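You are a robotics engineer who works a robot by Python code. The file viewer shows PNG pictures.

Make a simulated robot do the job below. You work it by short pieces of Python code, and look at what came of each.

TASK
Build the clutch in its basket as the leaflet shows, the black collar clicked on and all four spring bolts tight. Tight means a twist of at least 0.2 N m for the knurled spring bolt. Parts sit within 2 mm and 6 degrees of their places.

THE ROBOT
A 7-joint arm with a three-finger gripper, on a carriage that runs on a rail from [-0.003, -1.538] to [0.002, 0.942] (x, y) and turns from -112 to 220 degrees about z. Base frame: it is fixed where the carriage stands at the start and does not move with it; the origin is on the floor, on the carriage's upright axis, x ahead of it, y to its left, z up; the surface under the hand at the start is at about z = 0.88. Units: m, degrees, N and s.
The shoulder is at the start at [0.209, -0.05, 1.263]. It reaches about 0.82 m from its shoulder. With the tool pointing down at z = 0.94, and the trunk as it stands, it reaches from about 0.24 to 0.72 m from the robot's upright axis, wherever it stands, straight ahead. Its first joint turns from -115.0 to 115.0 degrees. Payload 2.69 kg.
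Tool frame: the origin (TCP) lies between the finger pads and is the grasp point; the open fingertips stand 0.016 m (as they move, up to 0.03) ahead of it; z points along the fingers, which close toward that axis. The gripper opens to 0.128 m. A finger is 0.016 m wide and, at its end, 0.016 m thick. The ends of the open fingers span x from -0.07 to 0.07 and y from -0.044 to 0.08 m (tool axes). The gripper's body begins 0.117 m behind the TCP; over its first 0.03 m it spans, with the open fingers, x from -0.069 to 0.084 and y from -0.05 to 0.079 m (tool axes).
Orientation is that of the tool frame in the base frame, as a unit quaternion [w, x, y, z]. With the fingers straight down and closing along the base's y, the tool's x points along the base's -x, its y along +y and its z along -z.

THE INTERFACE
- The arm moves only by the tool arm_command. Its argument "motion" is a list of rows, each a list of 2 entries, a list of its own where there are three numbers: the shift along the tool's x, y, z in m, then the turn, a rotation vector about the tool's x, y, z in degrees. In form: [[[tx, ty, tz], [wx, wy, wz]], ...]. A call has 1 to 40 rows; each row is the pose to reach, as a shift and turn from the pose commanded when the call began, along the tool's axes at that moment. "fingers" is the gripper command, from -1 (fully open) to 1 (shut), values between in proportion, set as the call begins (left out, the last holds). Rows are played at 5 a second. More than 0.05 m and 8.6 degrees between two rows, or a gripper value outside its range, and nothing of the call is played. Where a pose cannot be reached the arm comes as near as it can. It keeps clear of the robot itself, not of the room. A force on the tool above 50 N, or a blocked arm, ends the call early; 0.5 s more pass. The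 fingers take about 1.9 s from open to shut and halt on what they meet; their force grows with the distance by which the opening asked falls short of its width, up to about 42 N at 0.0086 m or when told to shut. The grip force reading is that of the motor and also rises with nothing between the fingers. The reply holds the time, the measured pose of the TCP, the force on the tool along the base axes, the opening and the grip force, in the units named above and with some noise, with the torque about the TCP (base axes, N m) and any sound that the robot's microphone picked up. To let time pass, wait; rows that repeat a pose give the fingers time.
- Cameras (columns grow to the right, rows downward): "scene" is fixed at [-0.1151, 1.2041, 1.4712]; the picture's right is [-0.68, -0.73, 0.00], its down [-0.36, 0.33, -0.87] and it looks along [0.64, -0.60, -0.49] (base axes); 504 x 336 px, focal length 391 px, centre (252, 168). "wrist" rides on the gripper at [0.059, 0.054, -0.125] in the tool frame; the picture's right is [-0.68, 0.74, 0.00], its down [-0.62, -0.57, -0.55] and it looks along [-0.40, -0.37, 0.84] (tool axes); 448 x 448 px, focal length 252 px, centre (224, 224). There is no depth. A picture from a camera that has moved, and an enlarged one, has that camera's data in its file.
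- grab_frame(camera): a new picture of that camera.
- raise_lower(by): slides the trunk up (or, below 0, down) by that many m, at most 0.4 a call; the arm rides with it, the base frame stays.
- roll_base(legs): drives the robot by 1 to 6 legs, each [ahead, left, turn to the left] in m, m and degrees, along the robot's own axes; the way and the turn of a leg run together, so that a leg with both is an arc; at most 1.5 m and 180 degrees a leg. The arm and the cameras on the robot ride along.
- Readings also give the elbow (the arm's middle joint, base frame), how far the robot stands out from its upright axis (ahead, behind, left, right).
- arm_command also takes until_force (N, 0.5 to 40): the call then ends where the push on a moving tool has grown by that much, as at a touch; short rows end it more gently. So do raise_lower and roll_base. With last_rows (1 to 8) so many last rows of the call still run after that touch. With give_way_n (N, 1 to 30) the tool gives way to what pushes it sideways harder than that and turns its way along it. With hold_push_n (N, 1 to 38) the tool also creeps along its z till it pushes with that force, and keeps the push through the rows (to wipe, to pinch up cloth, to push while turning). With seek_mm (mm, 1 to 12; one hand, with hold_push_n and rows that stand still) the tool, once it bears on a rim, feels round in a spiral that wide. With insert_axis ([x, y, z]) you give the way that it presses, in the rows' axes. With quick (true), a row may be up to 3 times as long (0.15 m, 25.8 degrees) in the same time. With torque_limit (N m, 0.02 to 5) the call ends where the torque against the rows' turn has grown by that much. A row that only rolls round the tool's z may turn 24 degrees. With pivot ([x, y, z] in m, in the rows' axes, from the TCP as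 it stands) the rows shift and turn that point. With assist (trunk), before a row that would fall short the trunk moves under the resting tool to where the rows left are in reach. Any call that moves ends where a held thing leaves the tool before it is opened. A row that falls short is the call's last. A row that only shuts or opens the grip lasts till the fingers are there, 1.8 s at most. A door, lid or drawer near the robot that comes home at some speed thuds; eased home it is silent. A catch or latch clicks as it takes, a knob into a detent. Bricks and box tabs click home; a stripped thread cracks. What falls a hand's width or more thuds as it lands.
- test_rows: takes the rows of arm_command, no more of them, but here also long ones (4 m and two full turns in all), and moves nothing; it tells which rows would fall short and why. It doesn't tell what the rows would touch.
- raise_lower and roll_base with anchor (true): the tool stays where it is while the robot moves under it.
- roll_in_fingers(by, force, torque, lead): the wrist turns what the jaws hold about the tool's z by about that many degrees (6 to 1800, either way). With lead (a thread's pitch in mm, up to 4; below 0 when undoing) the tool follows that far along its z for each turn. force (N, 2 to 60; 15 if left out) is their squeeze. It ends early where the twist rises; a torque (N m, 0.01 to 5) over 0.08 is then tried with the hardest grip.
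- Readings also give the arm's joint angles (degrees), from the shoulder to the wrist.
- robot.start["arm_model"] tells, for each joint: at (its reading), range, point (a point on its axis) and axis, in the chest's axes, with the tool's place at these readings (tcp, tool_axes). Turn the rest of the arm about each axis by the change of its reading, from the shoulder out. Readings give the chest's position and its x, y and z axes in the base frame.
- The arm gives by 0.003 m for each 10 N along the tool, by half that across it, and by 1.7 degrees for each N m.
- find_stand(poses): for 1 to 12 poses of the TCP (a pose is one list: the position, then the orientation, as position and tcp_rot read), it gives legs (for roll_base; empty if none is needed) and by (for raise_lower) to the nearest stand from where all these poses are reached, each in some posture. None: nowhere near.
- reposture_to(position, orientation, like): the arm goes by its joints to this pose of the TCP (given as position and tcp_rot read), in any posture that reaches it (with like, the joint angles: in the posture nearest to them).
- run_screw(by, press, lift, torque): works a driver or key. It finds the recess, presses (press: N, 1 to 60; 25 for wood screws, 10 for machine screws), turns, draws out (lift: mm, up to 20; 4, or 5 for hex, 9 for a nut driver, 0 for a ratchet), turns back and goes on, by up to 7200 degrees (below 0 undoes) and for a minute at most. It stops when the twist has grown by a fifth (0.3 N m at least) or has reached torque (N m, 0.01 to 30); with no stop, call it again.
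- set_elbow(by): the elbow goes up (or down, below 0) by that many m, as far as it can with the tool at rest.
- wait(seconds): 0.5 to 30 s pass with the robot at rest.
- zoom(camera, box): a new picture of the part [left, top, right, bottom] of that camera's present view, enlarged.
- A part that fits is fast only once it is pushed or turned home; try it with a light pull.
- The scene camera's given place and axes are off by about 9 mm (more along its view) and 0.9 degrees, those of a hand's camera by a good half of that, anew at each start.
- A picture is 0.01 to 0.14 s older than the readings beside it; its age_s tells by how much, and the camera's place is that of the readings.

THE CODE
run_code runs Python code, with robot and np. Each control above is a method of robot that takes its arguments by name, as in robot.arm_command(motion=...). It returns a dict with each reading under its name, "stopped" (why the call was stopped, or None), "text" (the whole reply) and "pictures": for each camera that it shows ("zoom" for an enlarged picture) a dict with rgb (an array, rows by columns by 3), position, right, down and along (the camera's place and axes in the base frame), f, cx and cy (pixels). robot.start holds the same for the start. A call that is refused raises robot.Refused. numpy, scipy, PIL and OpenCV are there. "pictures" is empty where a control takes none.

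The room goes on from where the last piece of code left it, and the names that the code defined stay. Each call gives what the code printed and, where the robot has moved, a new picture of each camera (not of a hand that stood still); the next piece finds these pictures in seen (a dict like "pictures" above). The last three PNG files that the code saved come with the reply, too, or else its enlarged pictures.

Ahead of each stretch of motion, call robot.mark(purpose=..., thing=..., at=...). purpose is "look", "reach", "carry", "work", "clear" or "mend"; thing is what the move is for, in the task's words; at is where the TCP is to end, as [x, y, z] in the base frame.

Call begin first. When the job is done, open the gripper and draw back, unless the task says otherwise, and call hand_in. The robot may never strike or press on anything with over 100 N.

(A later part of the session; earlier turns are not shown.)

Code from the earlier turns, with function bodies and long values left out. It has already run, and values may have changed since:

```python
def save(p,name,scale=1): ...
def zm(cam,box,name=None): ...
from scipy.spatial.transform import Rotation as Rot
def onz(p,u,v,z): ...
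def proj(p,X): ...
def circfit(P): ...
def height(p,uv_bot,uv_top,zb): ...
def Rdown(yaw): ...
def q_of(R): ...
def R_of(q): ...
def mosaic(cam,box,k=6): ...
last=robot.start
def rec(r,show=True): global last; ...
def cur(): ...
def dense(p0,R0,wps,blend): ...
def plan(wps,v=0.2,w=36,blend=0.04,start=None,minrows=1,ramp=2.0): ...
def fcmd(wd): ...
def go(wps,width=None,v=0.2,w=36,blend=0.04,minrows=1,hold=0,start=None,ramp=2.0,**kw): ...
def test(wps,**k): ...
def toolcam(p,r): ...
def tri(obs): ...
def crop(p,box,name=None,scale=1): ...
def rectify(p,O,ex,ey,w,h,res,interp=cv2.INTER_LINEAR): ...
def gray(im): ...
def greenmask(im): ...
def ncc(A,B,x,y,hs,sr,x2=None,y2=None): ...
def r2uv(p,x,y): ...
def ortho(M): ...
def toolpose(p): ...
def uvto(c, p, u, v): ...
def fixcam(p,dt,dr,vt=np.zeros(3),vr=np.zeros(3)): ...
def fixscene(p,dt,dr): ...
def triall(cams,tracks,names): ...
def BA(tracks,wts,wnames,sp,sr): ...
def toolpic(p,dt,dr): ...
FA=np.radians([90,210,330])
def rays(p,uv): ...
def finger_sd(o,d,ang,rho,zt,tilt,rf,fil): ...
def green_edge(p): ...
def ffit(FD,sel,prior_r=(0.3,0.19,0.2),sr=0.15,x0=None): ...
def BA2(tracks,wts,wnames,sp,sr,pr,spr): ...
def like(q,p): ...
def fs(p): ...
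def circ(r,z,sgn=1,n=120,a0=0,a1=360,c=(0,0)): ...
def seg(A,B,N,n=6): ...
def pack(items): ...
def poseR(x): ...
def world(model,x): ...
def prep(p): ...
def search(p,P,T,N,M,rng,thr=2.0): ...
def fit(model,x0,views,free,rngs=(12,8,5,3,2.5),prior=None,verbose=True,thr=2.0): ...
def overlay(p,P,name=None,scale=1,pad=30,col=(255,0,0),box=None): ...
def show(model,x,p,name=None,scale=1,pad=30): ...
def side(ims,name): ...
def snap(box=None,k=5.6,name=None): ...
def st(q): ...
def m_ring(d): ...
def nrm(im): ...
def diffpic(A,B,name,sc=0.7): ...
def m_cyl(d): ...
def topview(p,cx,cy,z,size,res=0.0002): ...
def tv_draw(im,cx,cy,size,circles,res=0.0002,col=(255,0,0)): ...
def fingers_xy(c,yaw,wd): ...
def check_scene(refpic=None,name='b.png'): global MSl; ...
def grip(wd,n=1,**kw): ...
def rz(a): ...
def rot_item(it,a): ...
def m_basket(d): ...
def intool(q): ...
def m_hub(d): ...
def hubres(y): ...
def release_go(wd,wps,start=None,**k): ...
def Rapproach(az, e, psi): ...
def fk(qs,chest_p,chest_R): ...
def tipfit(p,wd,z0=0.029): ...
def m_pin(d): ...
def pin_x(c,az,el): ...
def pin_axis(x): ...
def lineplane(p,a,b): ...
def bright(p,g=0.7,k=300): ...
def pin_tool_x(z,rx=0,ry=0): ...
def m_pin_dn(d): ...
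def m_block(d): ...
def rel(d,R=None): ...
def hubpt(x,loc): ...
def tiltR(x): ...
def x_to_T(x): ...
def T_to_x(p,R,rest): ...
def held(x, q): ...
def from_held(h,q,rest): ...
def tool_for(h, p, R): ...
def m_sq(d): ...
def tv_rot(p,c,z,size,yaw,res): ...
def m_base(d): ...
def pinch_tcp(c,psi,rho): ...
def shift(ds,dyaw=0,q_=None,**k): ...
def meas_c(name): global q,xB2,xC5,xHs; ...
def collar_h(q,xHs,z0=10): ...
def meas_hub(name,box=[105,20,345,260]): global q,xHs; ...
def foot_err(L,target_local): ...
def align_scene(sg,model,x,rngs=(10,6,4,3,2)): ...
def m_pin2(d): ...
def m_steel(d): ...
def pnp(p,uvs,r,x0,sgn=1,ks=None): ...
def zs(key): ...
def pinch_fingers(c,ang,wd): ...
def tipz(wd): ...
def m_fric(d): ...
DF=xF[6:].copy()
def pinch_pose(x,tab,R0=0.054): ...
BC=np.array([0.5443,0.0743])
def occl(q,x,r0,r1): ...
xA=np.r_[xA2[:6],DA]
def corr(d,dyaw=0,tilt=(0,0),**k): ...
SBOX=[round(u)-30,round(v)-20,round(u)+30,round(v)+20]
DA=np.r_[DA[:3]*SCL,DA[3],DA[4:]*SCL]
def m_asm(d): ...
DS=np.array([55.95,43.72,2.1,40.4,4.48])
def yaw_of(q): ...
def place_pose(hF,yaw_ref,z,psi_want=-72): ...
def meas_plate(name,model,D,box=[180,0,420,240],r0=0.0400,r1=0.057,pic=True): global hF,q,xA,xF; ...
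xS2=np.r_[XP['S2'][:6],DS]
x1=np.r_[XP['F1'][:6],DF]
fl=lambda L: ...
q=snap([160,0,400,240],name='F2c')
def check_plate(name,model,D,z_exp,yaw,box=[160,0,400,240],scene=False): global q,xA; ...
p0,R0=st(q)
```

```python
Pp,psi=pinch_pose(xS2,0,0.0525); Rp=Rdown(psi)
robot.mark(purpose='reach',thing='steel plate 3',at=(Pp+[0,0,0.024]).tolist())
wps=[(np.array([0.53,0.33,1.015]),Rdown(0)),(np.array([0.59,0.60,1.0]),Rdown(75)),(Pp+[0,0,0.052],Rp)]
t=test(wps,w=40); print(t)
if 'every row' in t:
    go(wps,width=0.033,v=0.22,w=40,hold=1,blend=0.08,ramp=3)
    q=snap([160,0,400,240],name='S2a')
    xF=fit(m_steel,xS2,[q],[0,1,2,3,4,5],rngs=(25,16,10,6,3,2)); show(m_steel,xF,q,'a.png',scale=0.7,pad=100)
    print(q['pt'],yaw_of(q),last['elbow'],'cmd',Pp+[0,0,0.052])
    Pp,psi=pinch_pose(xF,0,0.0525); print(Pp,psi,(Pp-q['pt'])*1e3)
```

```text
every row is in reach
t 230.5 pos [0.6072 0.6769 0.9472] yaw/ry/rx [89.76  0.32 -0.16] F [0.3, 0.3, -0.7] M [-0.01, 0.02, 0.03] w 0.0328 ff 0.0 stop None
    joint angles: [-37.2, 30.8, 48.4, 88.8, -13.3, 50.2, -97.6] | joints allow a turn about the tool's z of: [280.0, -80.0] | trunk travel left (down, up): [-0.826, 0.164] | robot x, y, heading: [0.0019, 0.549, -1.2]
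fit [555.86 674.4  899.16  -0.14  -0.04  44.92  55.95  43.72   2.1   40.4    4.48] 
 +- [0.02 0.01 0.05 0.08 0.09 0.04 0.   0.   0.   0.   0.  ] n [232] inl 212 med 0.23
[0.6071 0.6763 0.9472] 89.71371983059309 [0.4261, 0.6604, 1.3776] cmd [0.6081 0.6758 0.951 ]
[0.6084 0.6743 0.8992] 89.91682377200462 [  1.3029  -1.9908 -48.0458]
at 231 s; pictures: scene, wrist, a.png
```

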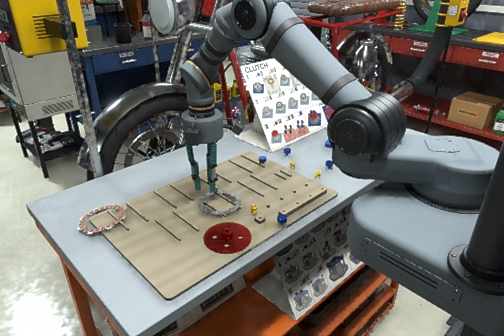

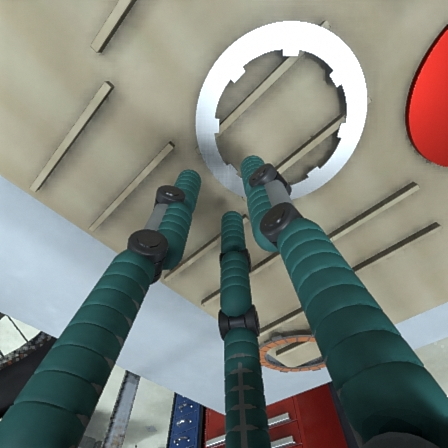

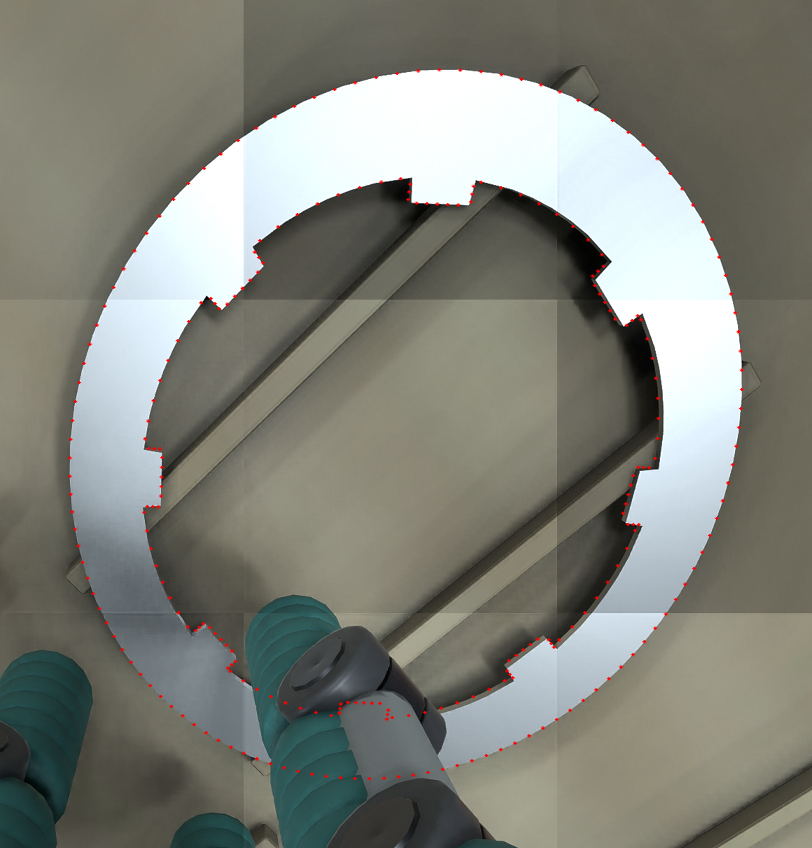

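```python
shift([(1.0,-1.7,-11),(1.0,-1.7,-25.8)],dyaw=0.1,v=0.05,blend=0.01,hold=1,until_force=4)
q=snap([160,0,400,240],name='S2b')
xF=fit(m_steel,xF,[q],[0,1,2,3,4,5],rngs=(25,16,10,6,3,2))
Pp,psi=pinch_pose(xF,0,0.0525)
print('pinch point - TCP',(Pp-q['pt'])*1e3,psi,yaw_of(q),q['pt'])
show(m_steel,xF,q,'a.png',scale=0.5,pad=100)
```

```text
t 232.2 pos [0.6099 0.6739 0.9204] yaw/ry/rx [90.08  0.24 -0.08] F [-0.1, 0.0, 0.0] M [-0.01, -0.01, -0.03] w 0.0328 ff 0.0 stop None
    joint angles: [-36.9, 30.9, 52.2, 88.4, -12.2, 46.2, -97.2] | joints allow a turn about the tool's z of: [280.0, -80.0] | trunk travel left (down, up): [-0.826, 0.164] | robot x, y, heading: [0.0019, 0.549, -1.2]
fit [556.86 674.77 899.14  -0.07  -0.11  44.84  55.95  43.72   2.1   40.4    4.48] 
 +- [0.02 0.01 0.04 0.06 0.07 0.04 0.   0.   0.   0.   0.  ] n [236] inl 216 med 0.3
pinch point - TCP [ -0.7125   0.7152 -21.3765] 89.84332293373282 90.04403336453375 [0.6101 0.6739 0.9206]
at 232 s; pictures: scene, wrist, a.png
```

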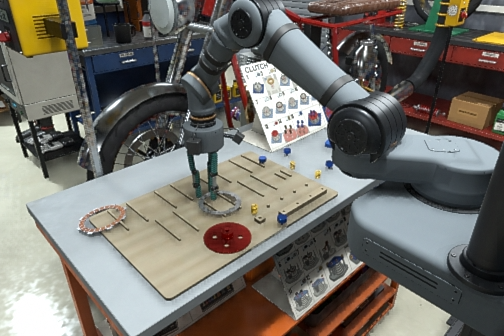

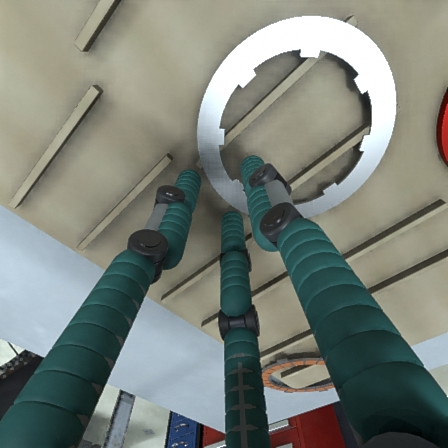

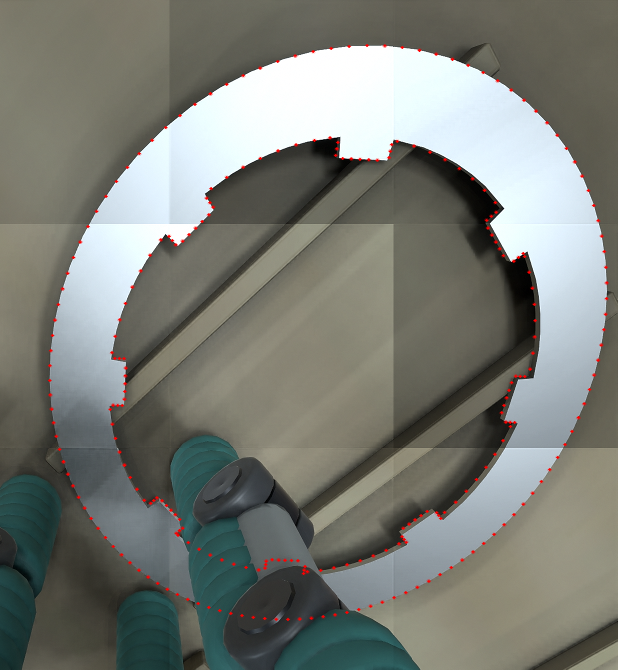

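```python
grip(0.015)
q=snap([160,0,400,240],name='S2c')
xF=fit(m_steel,xF,[q],[0,1,2,3,4,5],rngs=(25,16,10,6,3,2)); hF=held(xF,q)
p0,R0=st(q)
Pt,Rt=place_pose(hF,18.9,0.953,-72); print(Pt,(Rt*Rdown(0).inv()).as_euler('zyx',degrees=True))
wps=[(p0+[0,0,0.03],R0),(p0+[-0.01,-0.03,0.08],Rdown(82)),(np.array([0.54,0.35,1.02]),Rdown(5)),(Pt+[0,0.0,0.045],Rt),(Pt+[0,0,0.006],Rt)]
print(test(wps,start=(p0,R0),w=40))
show(m_steel,xF,q,'a.png',scale=0.5,pad=100)
```

```text
t 233.3 pos [0.6099 0.6738 0.9203] yaw/ry/rx [90.08  0.24 -0.08] F [-0.9, -0.4, -0.7] M [-0.01, -0.01, 0.0] w 0.023 ff 30.9 stop None
    mean force: [0.13, -0.19, 0.18] | joint angles: [-36.9, 30.9, 52.2, 88.4, -12.2, 46.2, -97.2] | joints allow a turn about the tool's z of: [280.0, -80.0] | trunk travel left (down, up): [-0.826, 0.164] | robot x, y, heading: [0.0019, 0.549, -1.2]
fit [558.07 673.22 899.29  -0.06  -0.12  46.05  55.95  43.72   2.1   40.4    4.48] 
 +- [0.02 0.01 0.04 0.06 0.07 0.03 0.   0.   0.   0.   0.  ] n [228] inl 206 med 0.31
[0.4949 0.0578 0.9742] [-72.0983  -0.3648   0.1612]
every row is in reach
at 233 s; pictures: scene, wrist, a.png
```

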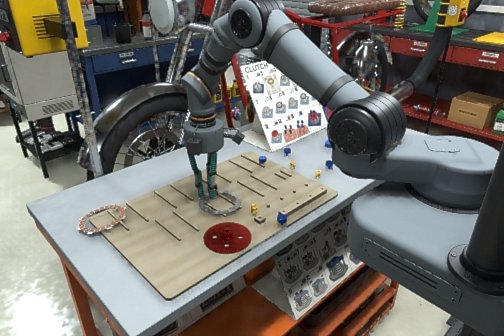

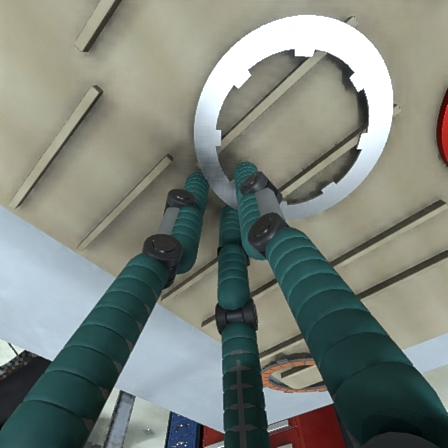

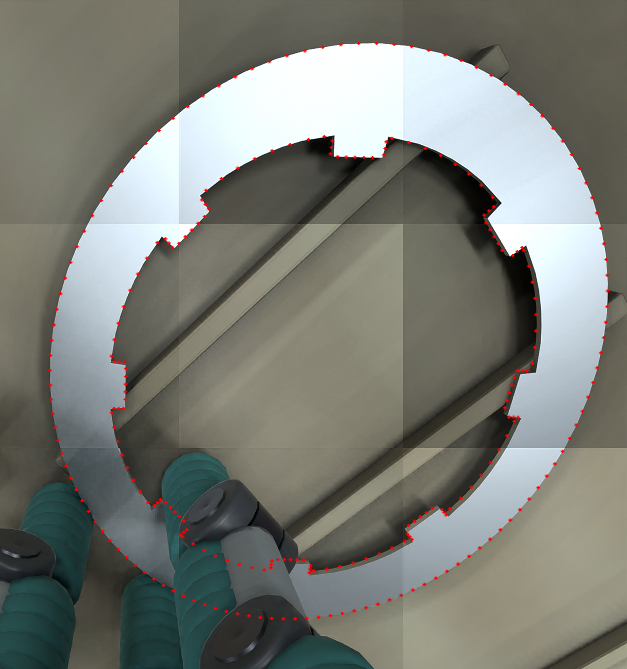

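```python
robot.mark(purpose='carry',thing='steel plate 3',at=(Pt+[0,0,-0.004]).tolist())
go(wps,start=(p0,R0),v=0.22,w=40,blend=0.04,hold=1,ramp=4)
print('commanded',Pt+[0,0,0.006])
meas_plate('S2d',m_steel,DS,pic=False); save(crop(q,[0,0,1344,1344],None,0.5),'a.png')
```

```text
t 239.4 pos [0.4939 0.0603 0.9824] yaw/ry/rx [-72.02  -0.41  -0.02] F [0.8, 0.1, -1.0] M [-0.04, 0.06, -0.02] w 0.023 ff 31.2 stop None
    joint angles: [23.2, 31.3, 66.8, 39.0, -25.6, 88.0, -9.6] | joints allow a turn about the tool's z of: [190.0, -170.0] | trunk travel left (down, up): [-0.826, 0.164] | robot x, y, heading: [0.0019, 0.549, -1.2]
commanded [0.4949 0.0578 0.9802]
plate [ 542.78   76.19  960.81   -0.36    0.12 -115.93] 
hub [543.82  75.05 916.69   0.     0.01 -71.12] basket [544.08  74.97 940.32] -72.2
basket-plate [  1.29  -1.23 -20.49] dyaw -1.27 | hub-plate [ 1.04 -1.14] dyaw -0.19 | tips over prongs 13.18
at 239 s; pictures: scene, wrist, a.png
```

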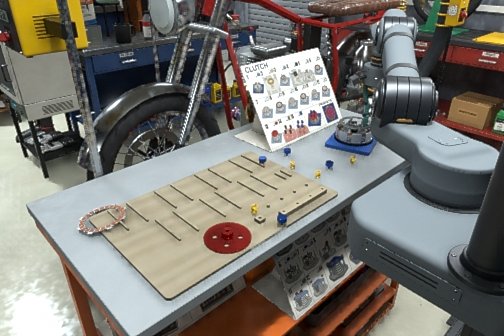

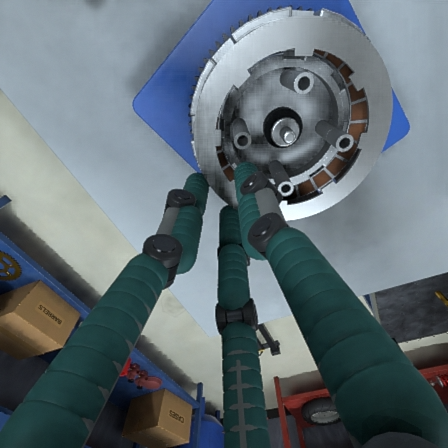

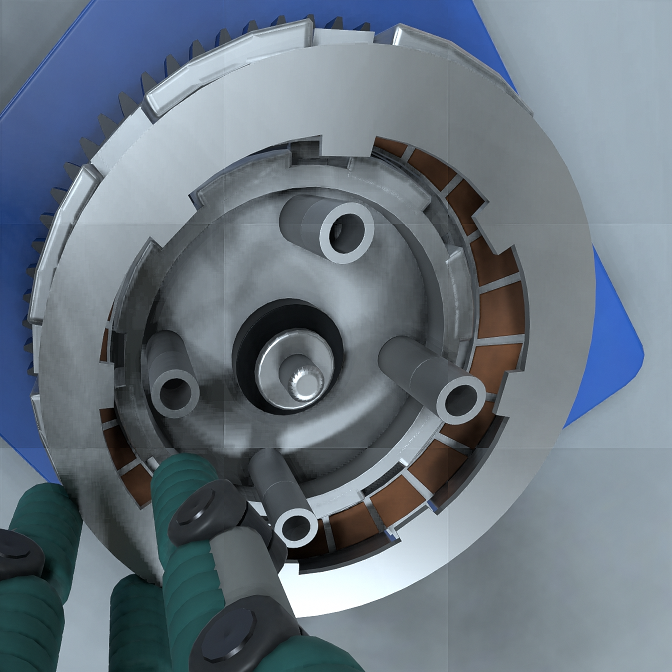

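```python
corr((0.8,-0.6,-11.4),-0.1,(0.1,0),v=0.04)
meas_plate('S2e',m_steel,DS,pic=False); save(crop(q,[0,0,1344,1344],None,0.4),'a.png')
```

```text
t 240.2 pos [0.4931 0.0574 0.969 ] yaw/ry/rx [-72.02  -0.32   0.05] F [0.9, 0.1, -0.8] M [-0.01, 0.04, 0.01] w 0.023 ff 30.6 stop None
    joint angles: [22.9, 31.8, 68.2, 39.0, -24.9, 86.2, -9.1] | joints allow a turn about the tool's z of: [190.0, -170.0] | trunk travel left (down, up): [-0.826, 0.164] | robot x, y, heading: [0.0019, 0.549, -1.2]
plate [ 542.47   74.72  948.02   -0.3     0.17 -115.94] 
hub [544.45  74.58 916.48   0.01  -0.04 -71.05] basket [544.68  74.5  940.11] -72.14
basket-plate [ 2.2  -0.23 -7.91] dyaw -1.19 | hub-plate [ 1.97 -0.14] dyaw -0.11 | tips over prongs 0.58
at 240 s; pictures: scene, wrist, a.png
```

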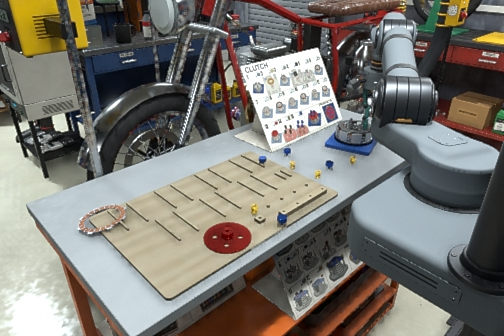

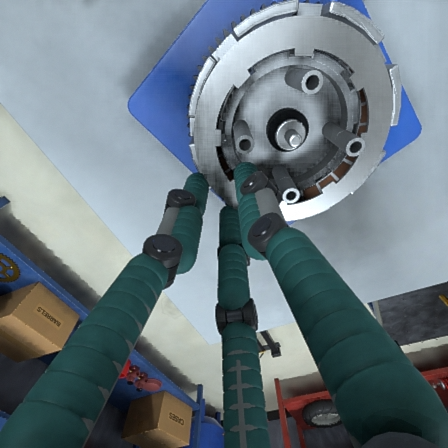

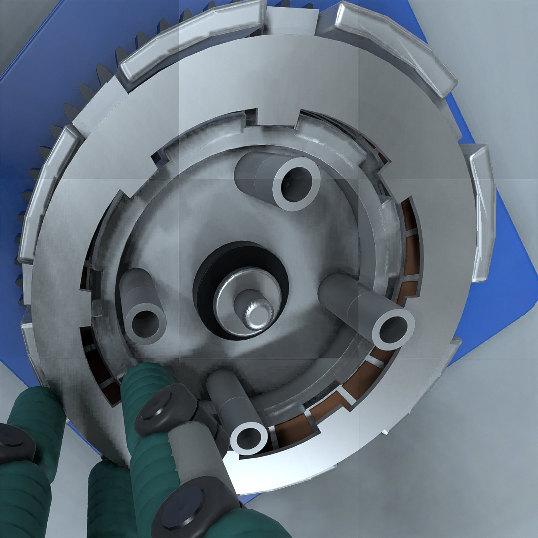

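```python
corr((1.0,0.0,0.3),0)
meas_plate('S2f',m_steel,DS,pic=False); save(crop(q,[0,0,1344,1344],None,0.4),'a.png')
```

```text
t 241.0 pos [0.4944 0.0588 0.9702] yaw/ry/rx [-72.02  -0.25  -0.04] F [0.8, 0.1, -0.7] M [-0.02, 0.05, 0.0] w 0.023 ff 31.1 stop None
    joint angles: [23.1, 31.3, 68.2, 38.7, -25.0, 86.5, -8.9] | joints allow a turn about the tool's z of: [190.0, -170.0] | trunk travel left (down, up): [-0.826, 0.164] | robot x, y, heading: [0.0019, 0.549, -1.2]
plate [ 543.95   74.42  948.78   -0.34    0.21 -115.95] 
hub [543.93  74.21 916.34   0.02   0.08 -71.09] basket [544.21  74.12 939.98] -72.18
basket-plate [ 0.26 -0.3  -8.8 ] dyaw -1.23 | hub-plate [-0.02 -0.21] dyaw -0.14 | tips over prongs 1.58
at 241 s; pictures: scene, wrist, a.png
```

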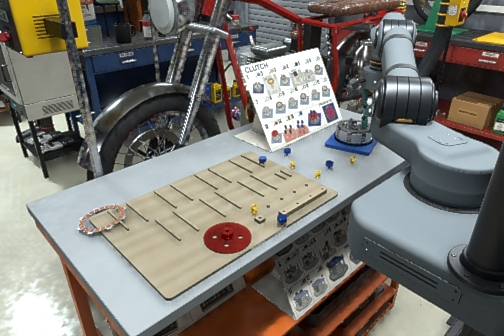

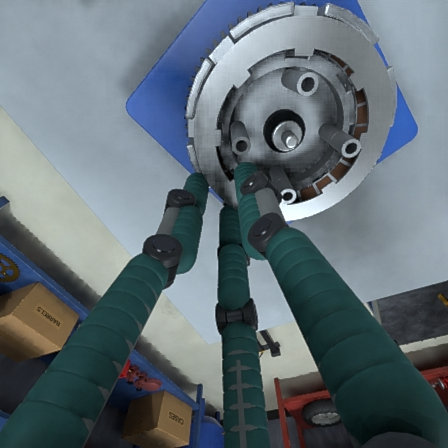

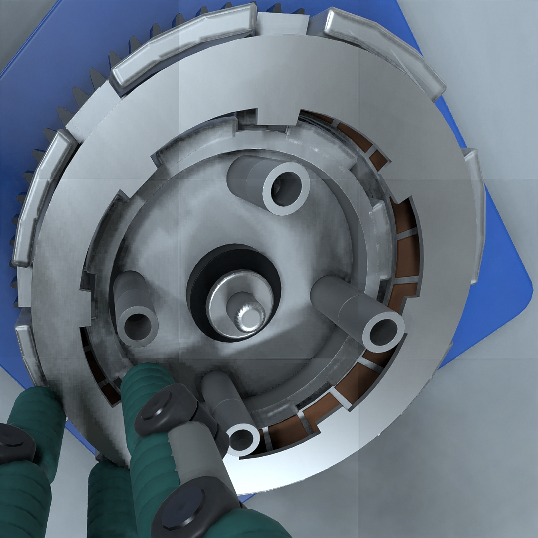

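```python
p0,R0=st(q)
robot.mark(purpose='clear',thing='steel plate 3',at=(p0+[0,0,0.04]).tolist())
release_go(0.031,[(p0+[0,0,0.042],R0)],start=(p0,R0),v=0.1,hold=0)
xs=check_plate('S2g',m_steel,DS,15.6,18.9)
```

```text
t 242.9 pos [0.493  0.0588 1.0115] yaw/ry/rx [-72.5   -0.68   0.35] F [-0.4, 0.2, 0.9] M [0.03, -0.02, 0.01] w 0.0306 ff 0.1 stop None
    joint angles: [25.2, 29.0, 64.8, 36.4, -27.6, 94.1, -11.3] | joints allow a turn about the tool's z of: [190.0, -170.0] | trunk travel left (down, up): [-0.826, 0.164] | robot x, y, heading: [0.0019, 0.549, -1.2]
hub [543.7   74.67 916.57   0.02   0.01 -71.01] plate-hub [ 0.63  0.23 15.75] tilt [0.1  0.04] yaw 18.28 inl [145, 147, 57, 84, 52]
at 243 s; pictures: scene, wrist, b.png, a.png
```

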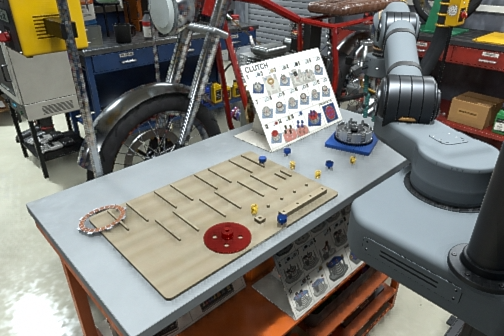

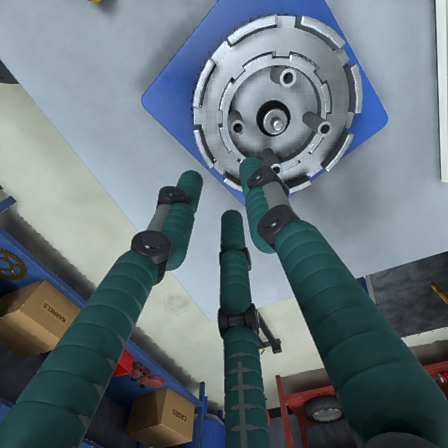

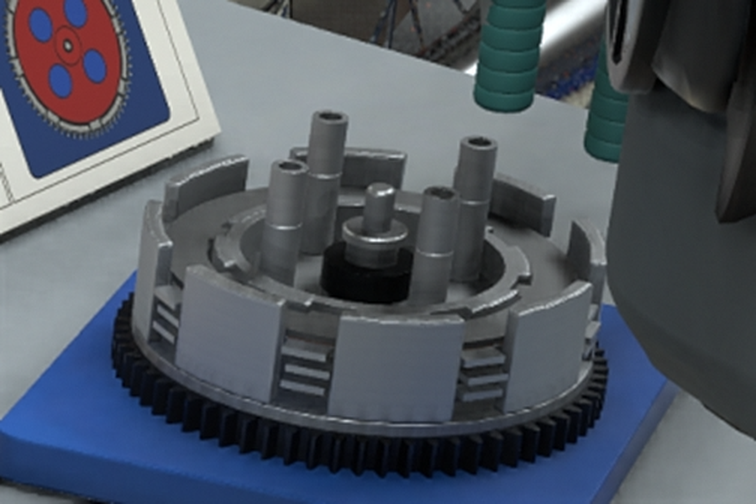

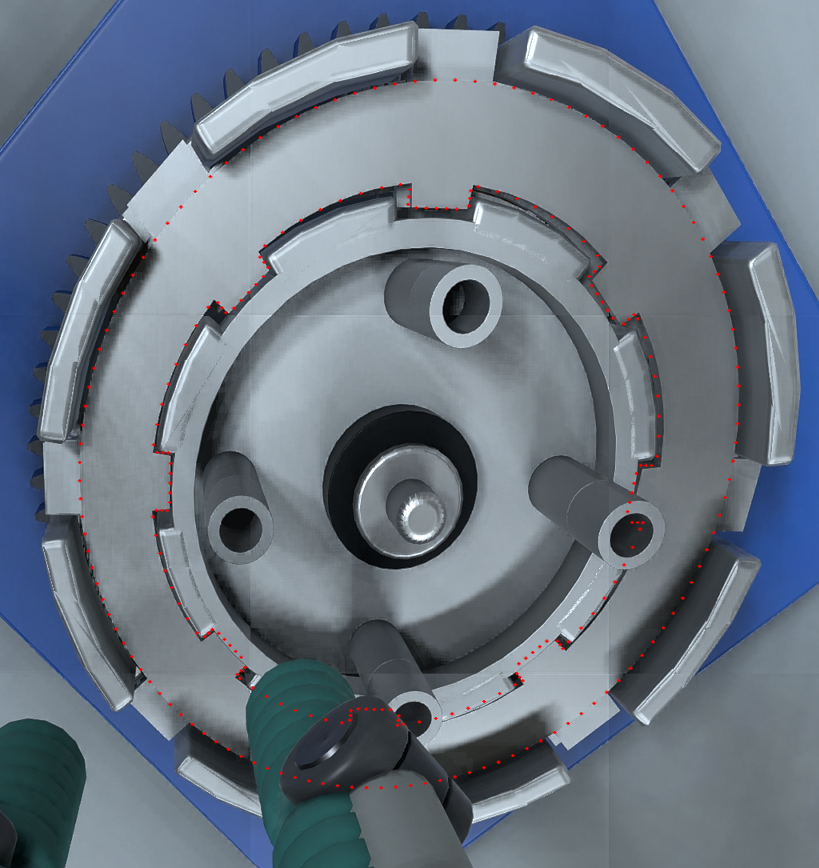

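```python
Pp,psi=pinch_pose(x1,172,0.054); Rp=Rdown(psi-360)
robot.mark(purpose='reach',thing='friction plate 4',at=(Pp+[0,0,0.022]).tolist())
rec(robot.roll_base(legs=[[-0.005,0.22,0]]))
wps=[(np.array([0.61,0.82,1.0]),Rdown(-93)),(Pp+[0,0,0.052],Rp)]
t=test(wps); print(t)
if 'every row' in t:
    go(wps,width=0.029,v=0.24,hold=1,blend=0.08,ramp=3)
    q=snap([160,0,400,240],name='F1a2')
    xF=fit(m_fric,x1,[q],[0,1,2,3,4,5],rngs=(25,16,10,6,3,2)); show(m_fric,xF,q,'a.png',scale=0.7,pad=100)
    print(q['pt'],yaw_of(q),last['elbow'],'cmd',Pp+[0,0,0.052])
    Pp,psi=pinch_pose(xF,172,0.054); print(Pp,psi-360,(Pp-q['pt'])*1e3)
```

```text
t 244.9 pos [0.4924 0.2754 1.012 ] yaw/ry/rx [-72.43  -0.36   0.3 ] F [1.0, 0.3, 1.1] M [0.0, 0.02, -0.04] w 0.0306 ff 0.1 stop None
    joint angles: [25.7, 28.1, 65.0, 36.1, -28.0, 94.5, -11.5] | trunk travel left (down, up): [-0.829, 0.161] | robot x, y, heading: [0.0042, 0.7684, -1.8]
every row is in reach
t 248.9 pos [0.6544 0.9369 0.9483] yaw/ry/rx [-97.22   0.09  -0.08] F [0.2, -0.6, 0.6] M [0.0, -0.02, 0.02] w 0.0282 ff 0.0 stop None
    joint angles: [-50.6, 43.1, 63.3, 55.9, -20.1, 71.7, 83.3] | joints allow a turn about the tool's z of: [100.0, -270.0] | trunk travel left (down, up): [-0.829, 0.161] | robot x, y, heading: [0.0042, 0.7688, -1.9]
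fit [709.11 929.95 892.61  -5.28   6.7   37.57  56.64  44.19   2.21  62.11   5.95  55.97  44.86   6.45] 
 +- [0.01 0.01 0.04 0.05 0.06 0.01 0.   0.   0.   0.   0.   0.   0.   0.  ] n [449] inl 419 med 0.22
[0.6546 0.9368 0.9477] -97.26210960562652 [0.4344, 0.9135, 1.3111] cmd [0.6554 0.9368 0.9497]
[0.6559 0.9372 0.8982] -97.42506701336339 [  1.301    0.3784 -49.4941]
at 249 s; pictures: scene, wrist, a.png
```

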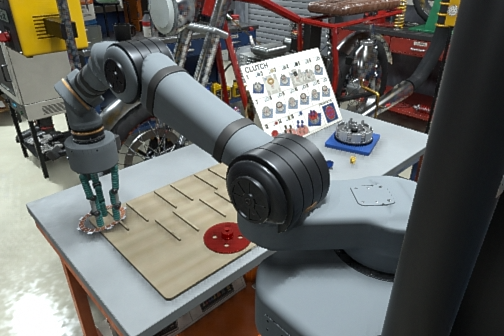

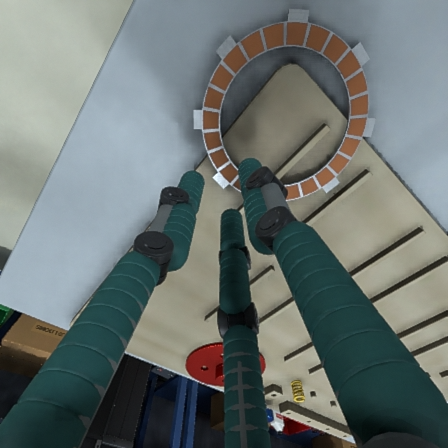

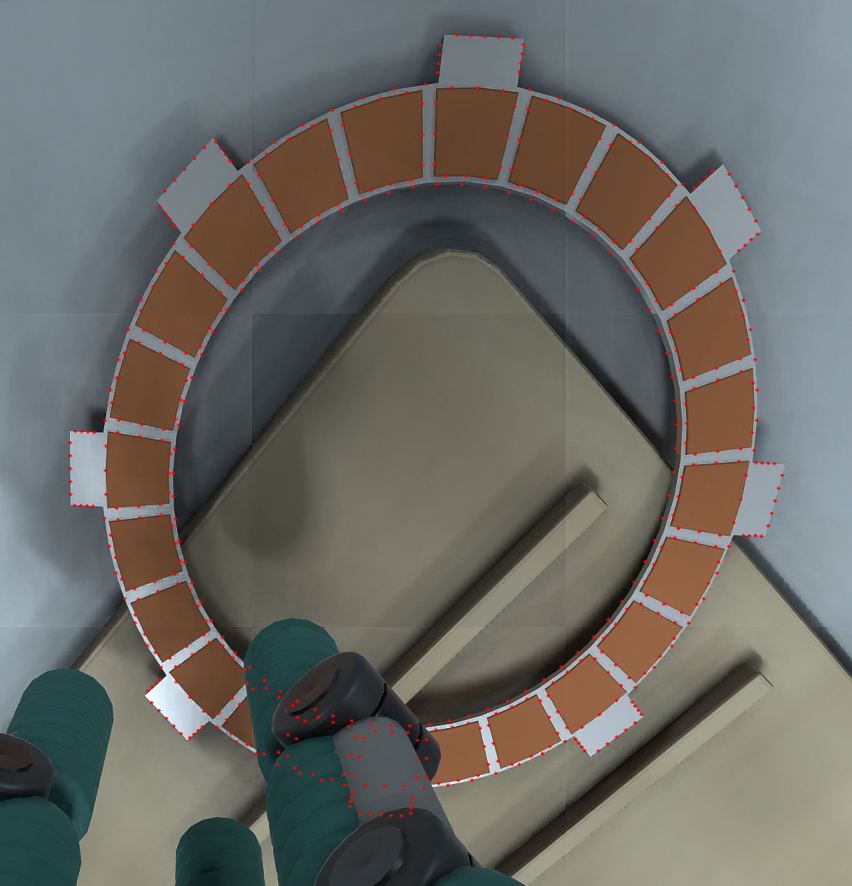

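```python
shift([(0.9,0.3,-12),(0.9,0.3,-27.2)],dyaw=-0.1,v=0.05,blend=0.01,hold=1,until_force=4)
q=snap([160,0,400,240],name='F1b')
xF=fit(m_fric,xF,[q],[0,1,2,3,4,5],rngs=(25,16,10,6,3,2))
Pp,psi=pinch_pose(xF,172,0.054)
print('pinch point - TCP',(Pp-q['pt'])*1e3,psi-360,yaw_of(q),q['pt'])
show(m_fric,xF,q,'a.png',scale=0.5,pad=100)
```

```text
t 250.5 pos [0.6552 0.9366 0.9213] yaw/ry/rx [-97.22   0.16   0.01] F [1.4, 0.4, -0.2] M [-0.01, -0.06, -0.02] w 0.0282 ff 0.2 stop None
    joint angles: [-51.8, 44.5, 67.5, 53.4, -19.3, 69.6, 83.7] | joints allow a turn about the tool's z of: [90.0, -270.0] | trunk travel left (down, up): [-0.829, 0.161] | robot x, y, heading: [0.0042, 0.7688, -1.9]
fit [709.06 929.07 893.    -5.3    6.68  37.55  56.64  44.19   2.21  62.11   5.95  55.97  44.86   6.45] 
 +- [0.01 0.01 0.03 0.04 0.04 0.01 0.   0.   0.   0.   0.   0.   0.   0.  ] n [452] inl 410 med 0.26
pinch point - TCP [ -0.2424  -0.6668 -23.1088] -97.45062670456826 -97.24297739955647 [0.6561 0.937  0.9217]
at 251 s; pictures: scene, wrist, a.png
```

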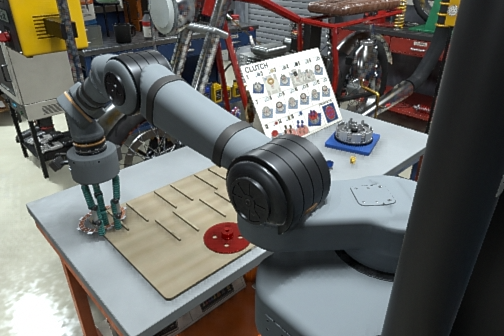

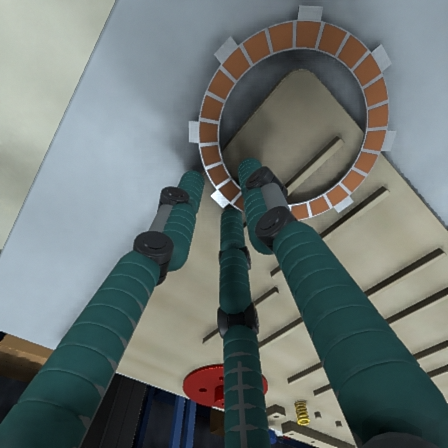

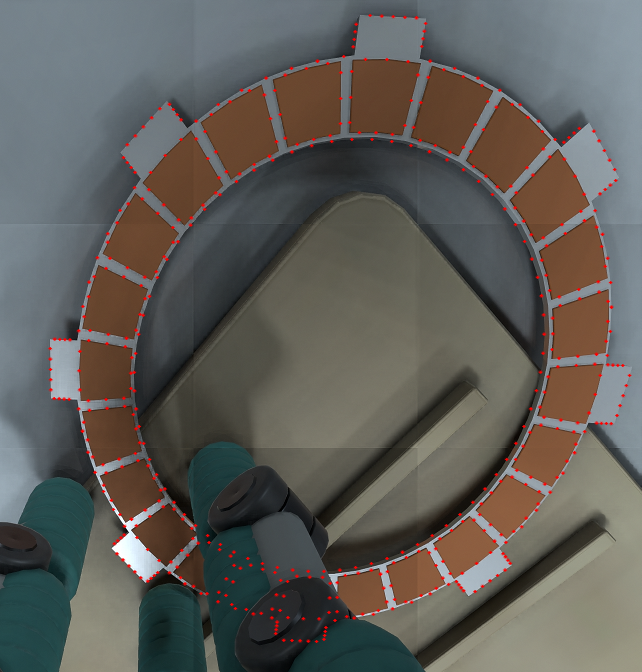

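```python
grip(0.012)
q=snap([160,0,400,240],name='F1c')
xF=fit(m_fric,xF,[q],[0,1,2,3,4,5],rngs=(25,16,10,6,3,2)); hF=held(xF,q)
p0,R0=st(q)
Pt,Rt=place_pose(hF,17.85,0.953,-72); print(Pt,(Rt*Rdown(0).inv()).as_euler('zyx',degrees=True))
print([((Pt+Rt.apply([(0.019/2+0.008)*np.cos(a),(0.019/2+0.008)*np.sin(a),tipz(0.019)]))*1e3).round(1) for a in FA])
wps=[(p0+[-0.002,-0.002,0.03],R0),(p0+[-0.02,-0.04,0.08],R0),(Pt+[0,0.40,0.04],Rt)]
print(test(wps,start=(p0,R0)))
show(m_fric,xF,q,'a.png',scale=0.5,pad=100)
```

```text
t 251.3 pos [0.6551 0.9365 0.9212] yaw/ry/rx [-97.22   0.16   0.01] F [-0.5, -0.5, -0.2] M [0.0, 0.01, -0.01] w 0.0193 ff 27.0 stop None
    mean force: [0.21, 0.09, -0.5] | joint angles: [-51.8, 44.5, 67.6, 53.4, -19.3, 69.6, 83.7] | joints allow a turn about the tool's z of: [90.0, -270.0] | trunk travel left (down, up): [-0.829, 0.161] | robot x, y, heading: [0.0042, 0.7688, -1.9]
fit [709.24 930.16 893.12  -5.43   6.66  38.29  56.64  44.19   2.21  62.11   5.95  55.97  44.86   6.45] 
 +- [0.01 0.01 0.03 0.04 0.04 0.01 0.   0.   0.   0.   0.   0.   0.   0.  ] n [445] inl 408 med 0.26
[0.4914 0.0549 0.9757] [-72.4446  -3.6702   7.5521]
[array([509.8,  63.7, 949.6]), array([489.4,  41.7, 945.3]), array([480.3,  70.4, 948.6])]
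every row is in reach
at 251 s; pictures: scene, wrist, a.png
```

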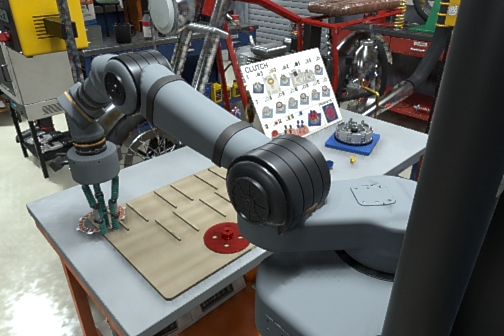

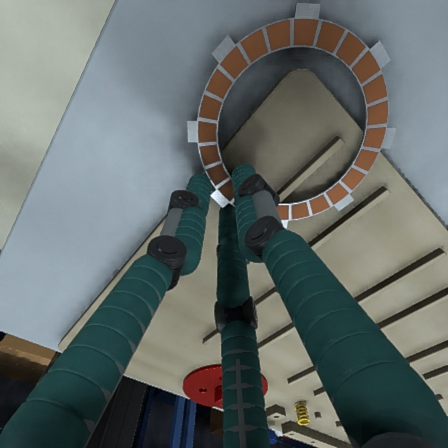

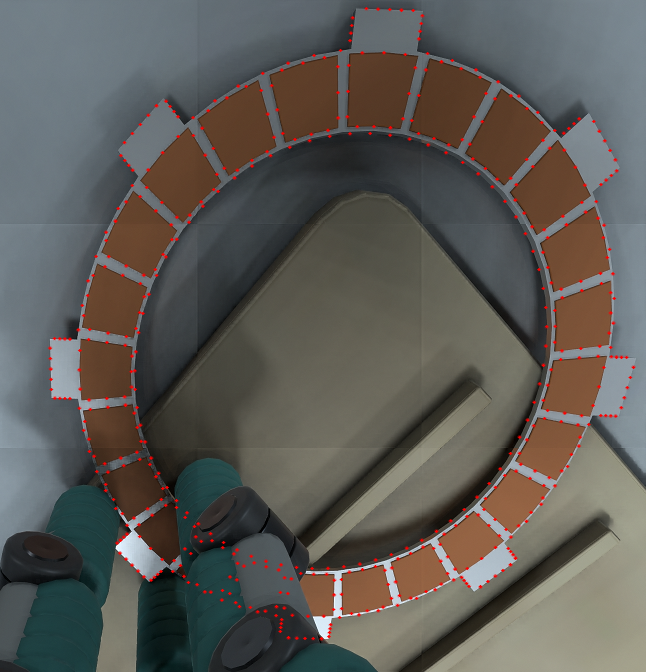

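```python
robot.mark(purpose='carry',thing='friction plate 4',at=(Pt+[0,0,-0.004]).tolist())
go(wps,start=(p0,R0),v=0.22,blend=0.04,hold=0,ramp=3)
qp=snap([0,0,448,448],k=4,name='pass1')
rec(robot.roll_base(legs=[[0.013,-0.40,0]]))
meas_plate('F1d',m_fric,DF,r0=0.0435,pic=False); save(crop(q,[0,0,1344,1344],None,0.5),'a.png')
save(qp,'b.png',0.6)
```

```text
t 255.0 pos [0.4896 0.4582 1.0152] yaw/ry/rx [-72.79  -4.07   7.26] F [0.3, 0.5, 0.0] M [0.01, 0.01, 0.01] w 0.0193 ff 26.5 stop None
    joint angles: [-14.4, 68.9, 48.5, 70.6, -13.4, 76.6, -8.6] | joints allow a turn about the tool's z of: [180.0, -170.0] | trunk travel left (down, up): [-0.829, 0.161] | robot x, y, heading: [0.0042, 0.7689, -1.9]
t 257.9 pos [0.4881 0.0599 1.0151] yaw/ry/rx [-72.45  -3.82   7.73] F [-1.1, -0.4, -1.0] M [0.03, 0.02, 0.02] w 0.0193 ff 26.2 stop None
    joint angles: [-14.0, 68.6, 48.6, 70.5, -13.4, 77.1, -8.9] | trunk travel left (down, up): [-0.827, 0.163] | robot x, y, heading: [0.0009, 0.3725, -1.5]
plate [541.79  80.63 992.4    0.02  -0.18  63.07] 
hub [543.34  74.82 917.23  -0.     0.07 -71.1 ] basket [543.62  74.74 940.86] -72.19
basket-plate [  1.83  -5.89 -51.54] dyaw -0.25 | hub-plate [ 1.55 -5.8 ] dyaw 0.83 | tips over prongs 43.56
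at 258 s; pictures: scene, wrist, a.png, b.png
```

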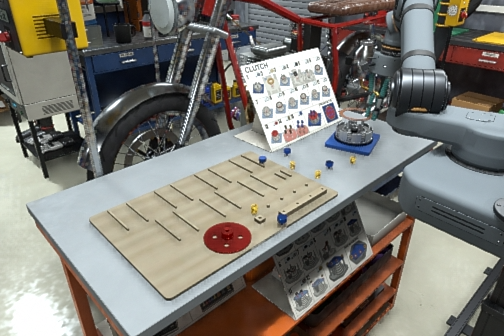

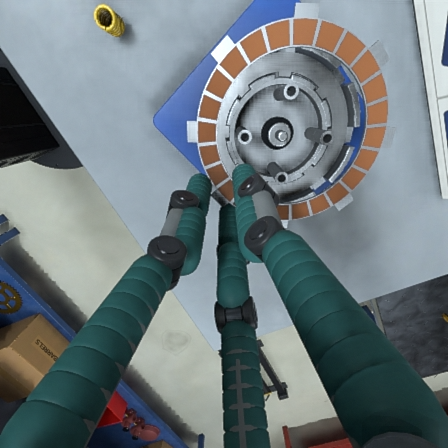

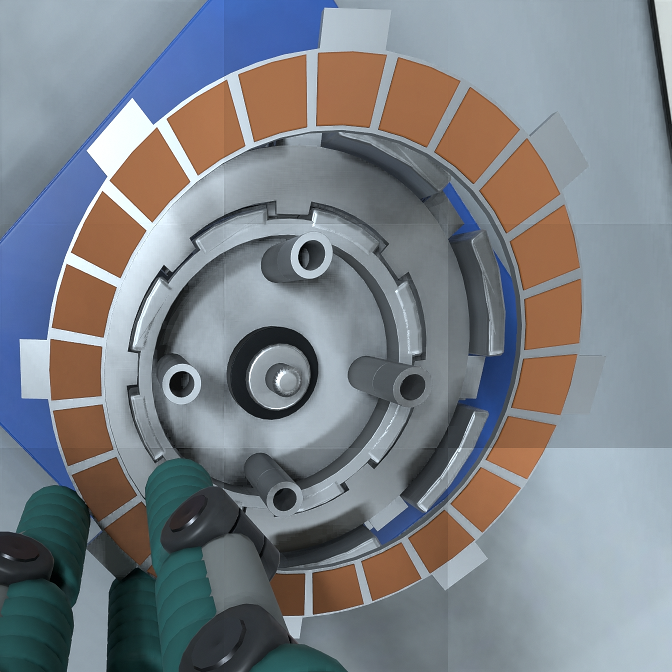

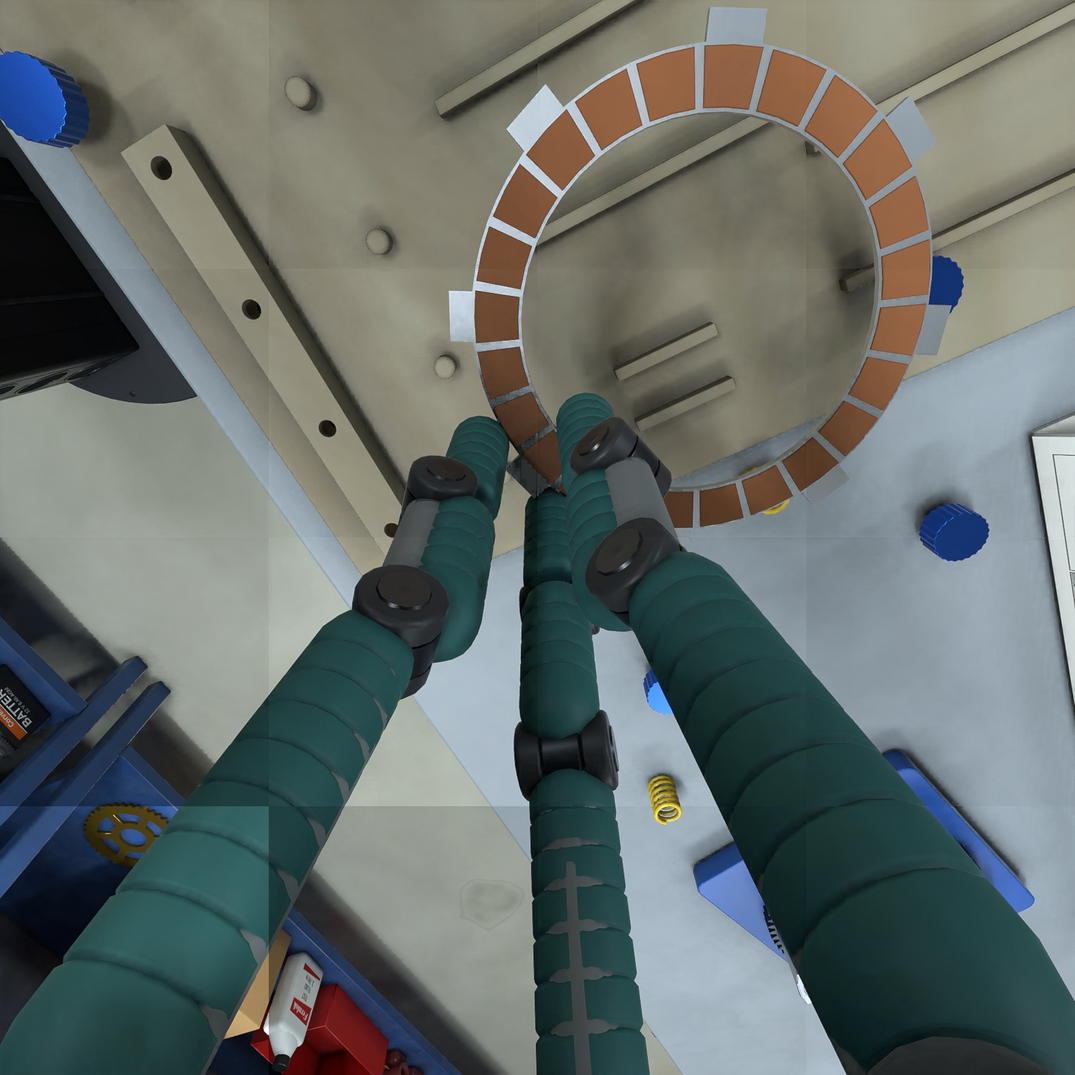

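```python
p0,R0=st(q); Rr=Rot.from_euler('z',-0.2,degrees=True)
go([(p0+np.array([1.2,-4.7,-16])*1e-3,Rr*R0),(p0+np.array([1.2,-4.7,-40.5])*1e-3,Rr*R0)],start=(p0,R0),v=0.06,blend=0.01,hold=1)
meas_plate('F1e',m_fric,DF,r0=0.0435,pic=False); save(crop(q,[0,0,1344,1344],None,0.4),'a.png')
```

```text
t 259.1 pos [0.4903 0.0538 0.9735] yaw/ry/rx [-72.45  -3.82   7.73] F [-0.7, -0.3, -0.9] M [-0.01, -0.02, -0.01] w 0.0193 ff 26.4 stop None
    joint angles: [-14.3, 69.2, 53.9, 70.1, -11.1, 71.3, -8.0] | joints allow a turn about the tool's z of: [180.0, -170.0] | trunk travel left (down, up): [-0.827, 0.163] | robot x, y, heading: [0.0009, 0.3722, -1.5]
plate [543.13  74.52 951.04   0.03  -0.16  63.01] 
hub [543.42  74.28 916.74   0.02   0.05 -71.17] basket [543.69  74.18 940.37] -72.25
basket-plate [  0.55  -0.33 -10.67] dyaw -0.27 | hub-plate [ 0.29 -0.24] dyaw 0.82 | tips over prongs 2.68
at 259 s; pictures: scene, wrist, a.png
```

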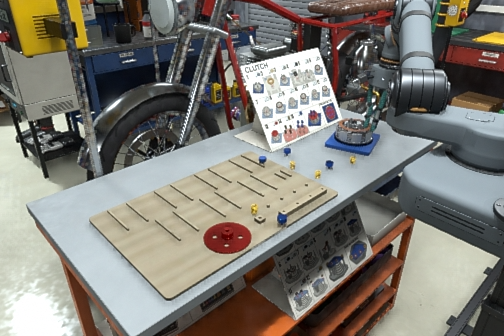

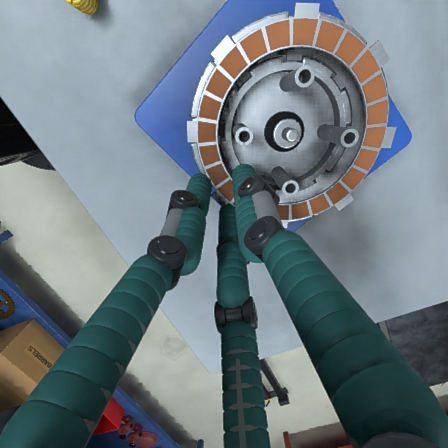

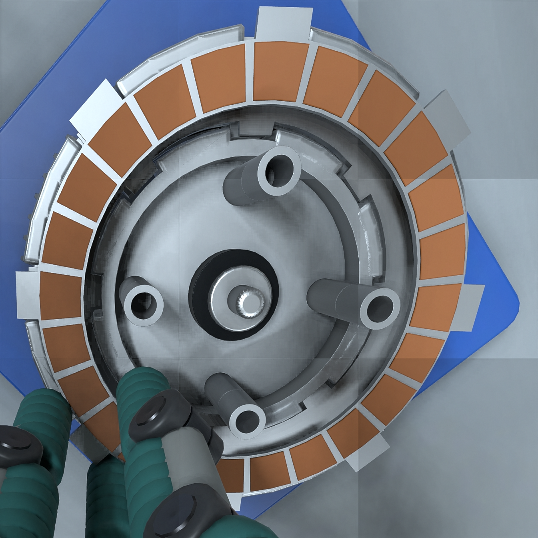

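```python
p0,R0=st(q)
robot.mark(purpose='clear',thing='friction plate 4',at=(p0+[0,0,0.04]).tolist())
release_go(0.027,[(p0+[-0.001,-0.001,0.02],R0),(p0+[-0.001,-0.001,0.042],Rot.from_rotvec(0.5*(Rdown(-72)*R0.inv()).as_rotvec())*R0)],start=(p0,R0),v=0.1,hold=0)
xs=check_plate('F1g',m_fric,DF,17.7,17.85)
```

```text
t 260.7 pos [0.4904 0.0561 1.0175] yaw/ry/rx [-72.6   -1.89   3.73] F [-0.2, 0.2, 0.3] M [-0.01, 0.0, -0.01] w 0.027 ff 0.1 stop None
    joint angles: [-15.2, 67.8, 47.8, 70.8, -16.7, 74.8, -4.2] | joints allow a turn about the tool's z of: [180.0, -170.0] | trunk travel left (down, up): [-0.827, 0.163] | robot x, y, heading: [0.0009, 0.3722, -1.5]
hub [543.32  75.13 916.58   0.03   0.02 -71.15] plate-hub [ 0.05 -0.01 17.68] tilt [0.06 0.11] yaw 18.53 inl [391, 186, 163, 139, 180]
at 261 s; pictures: scene, wrist, b.png, a.png
```

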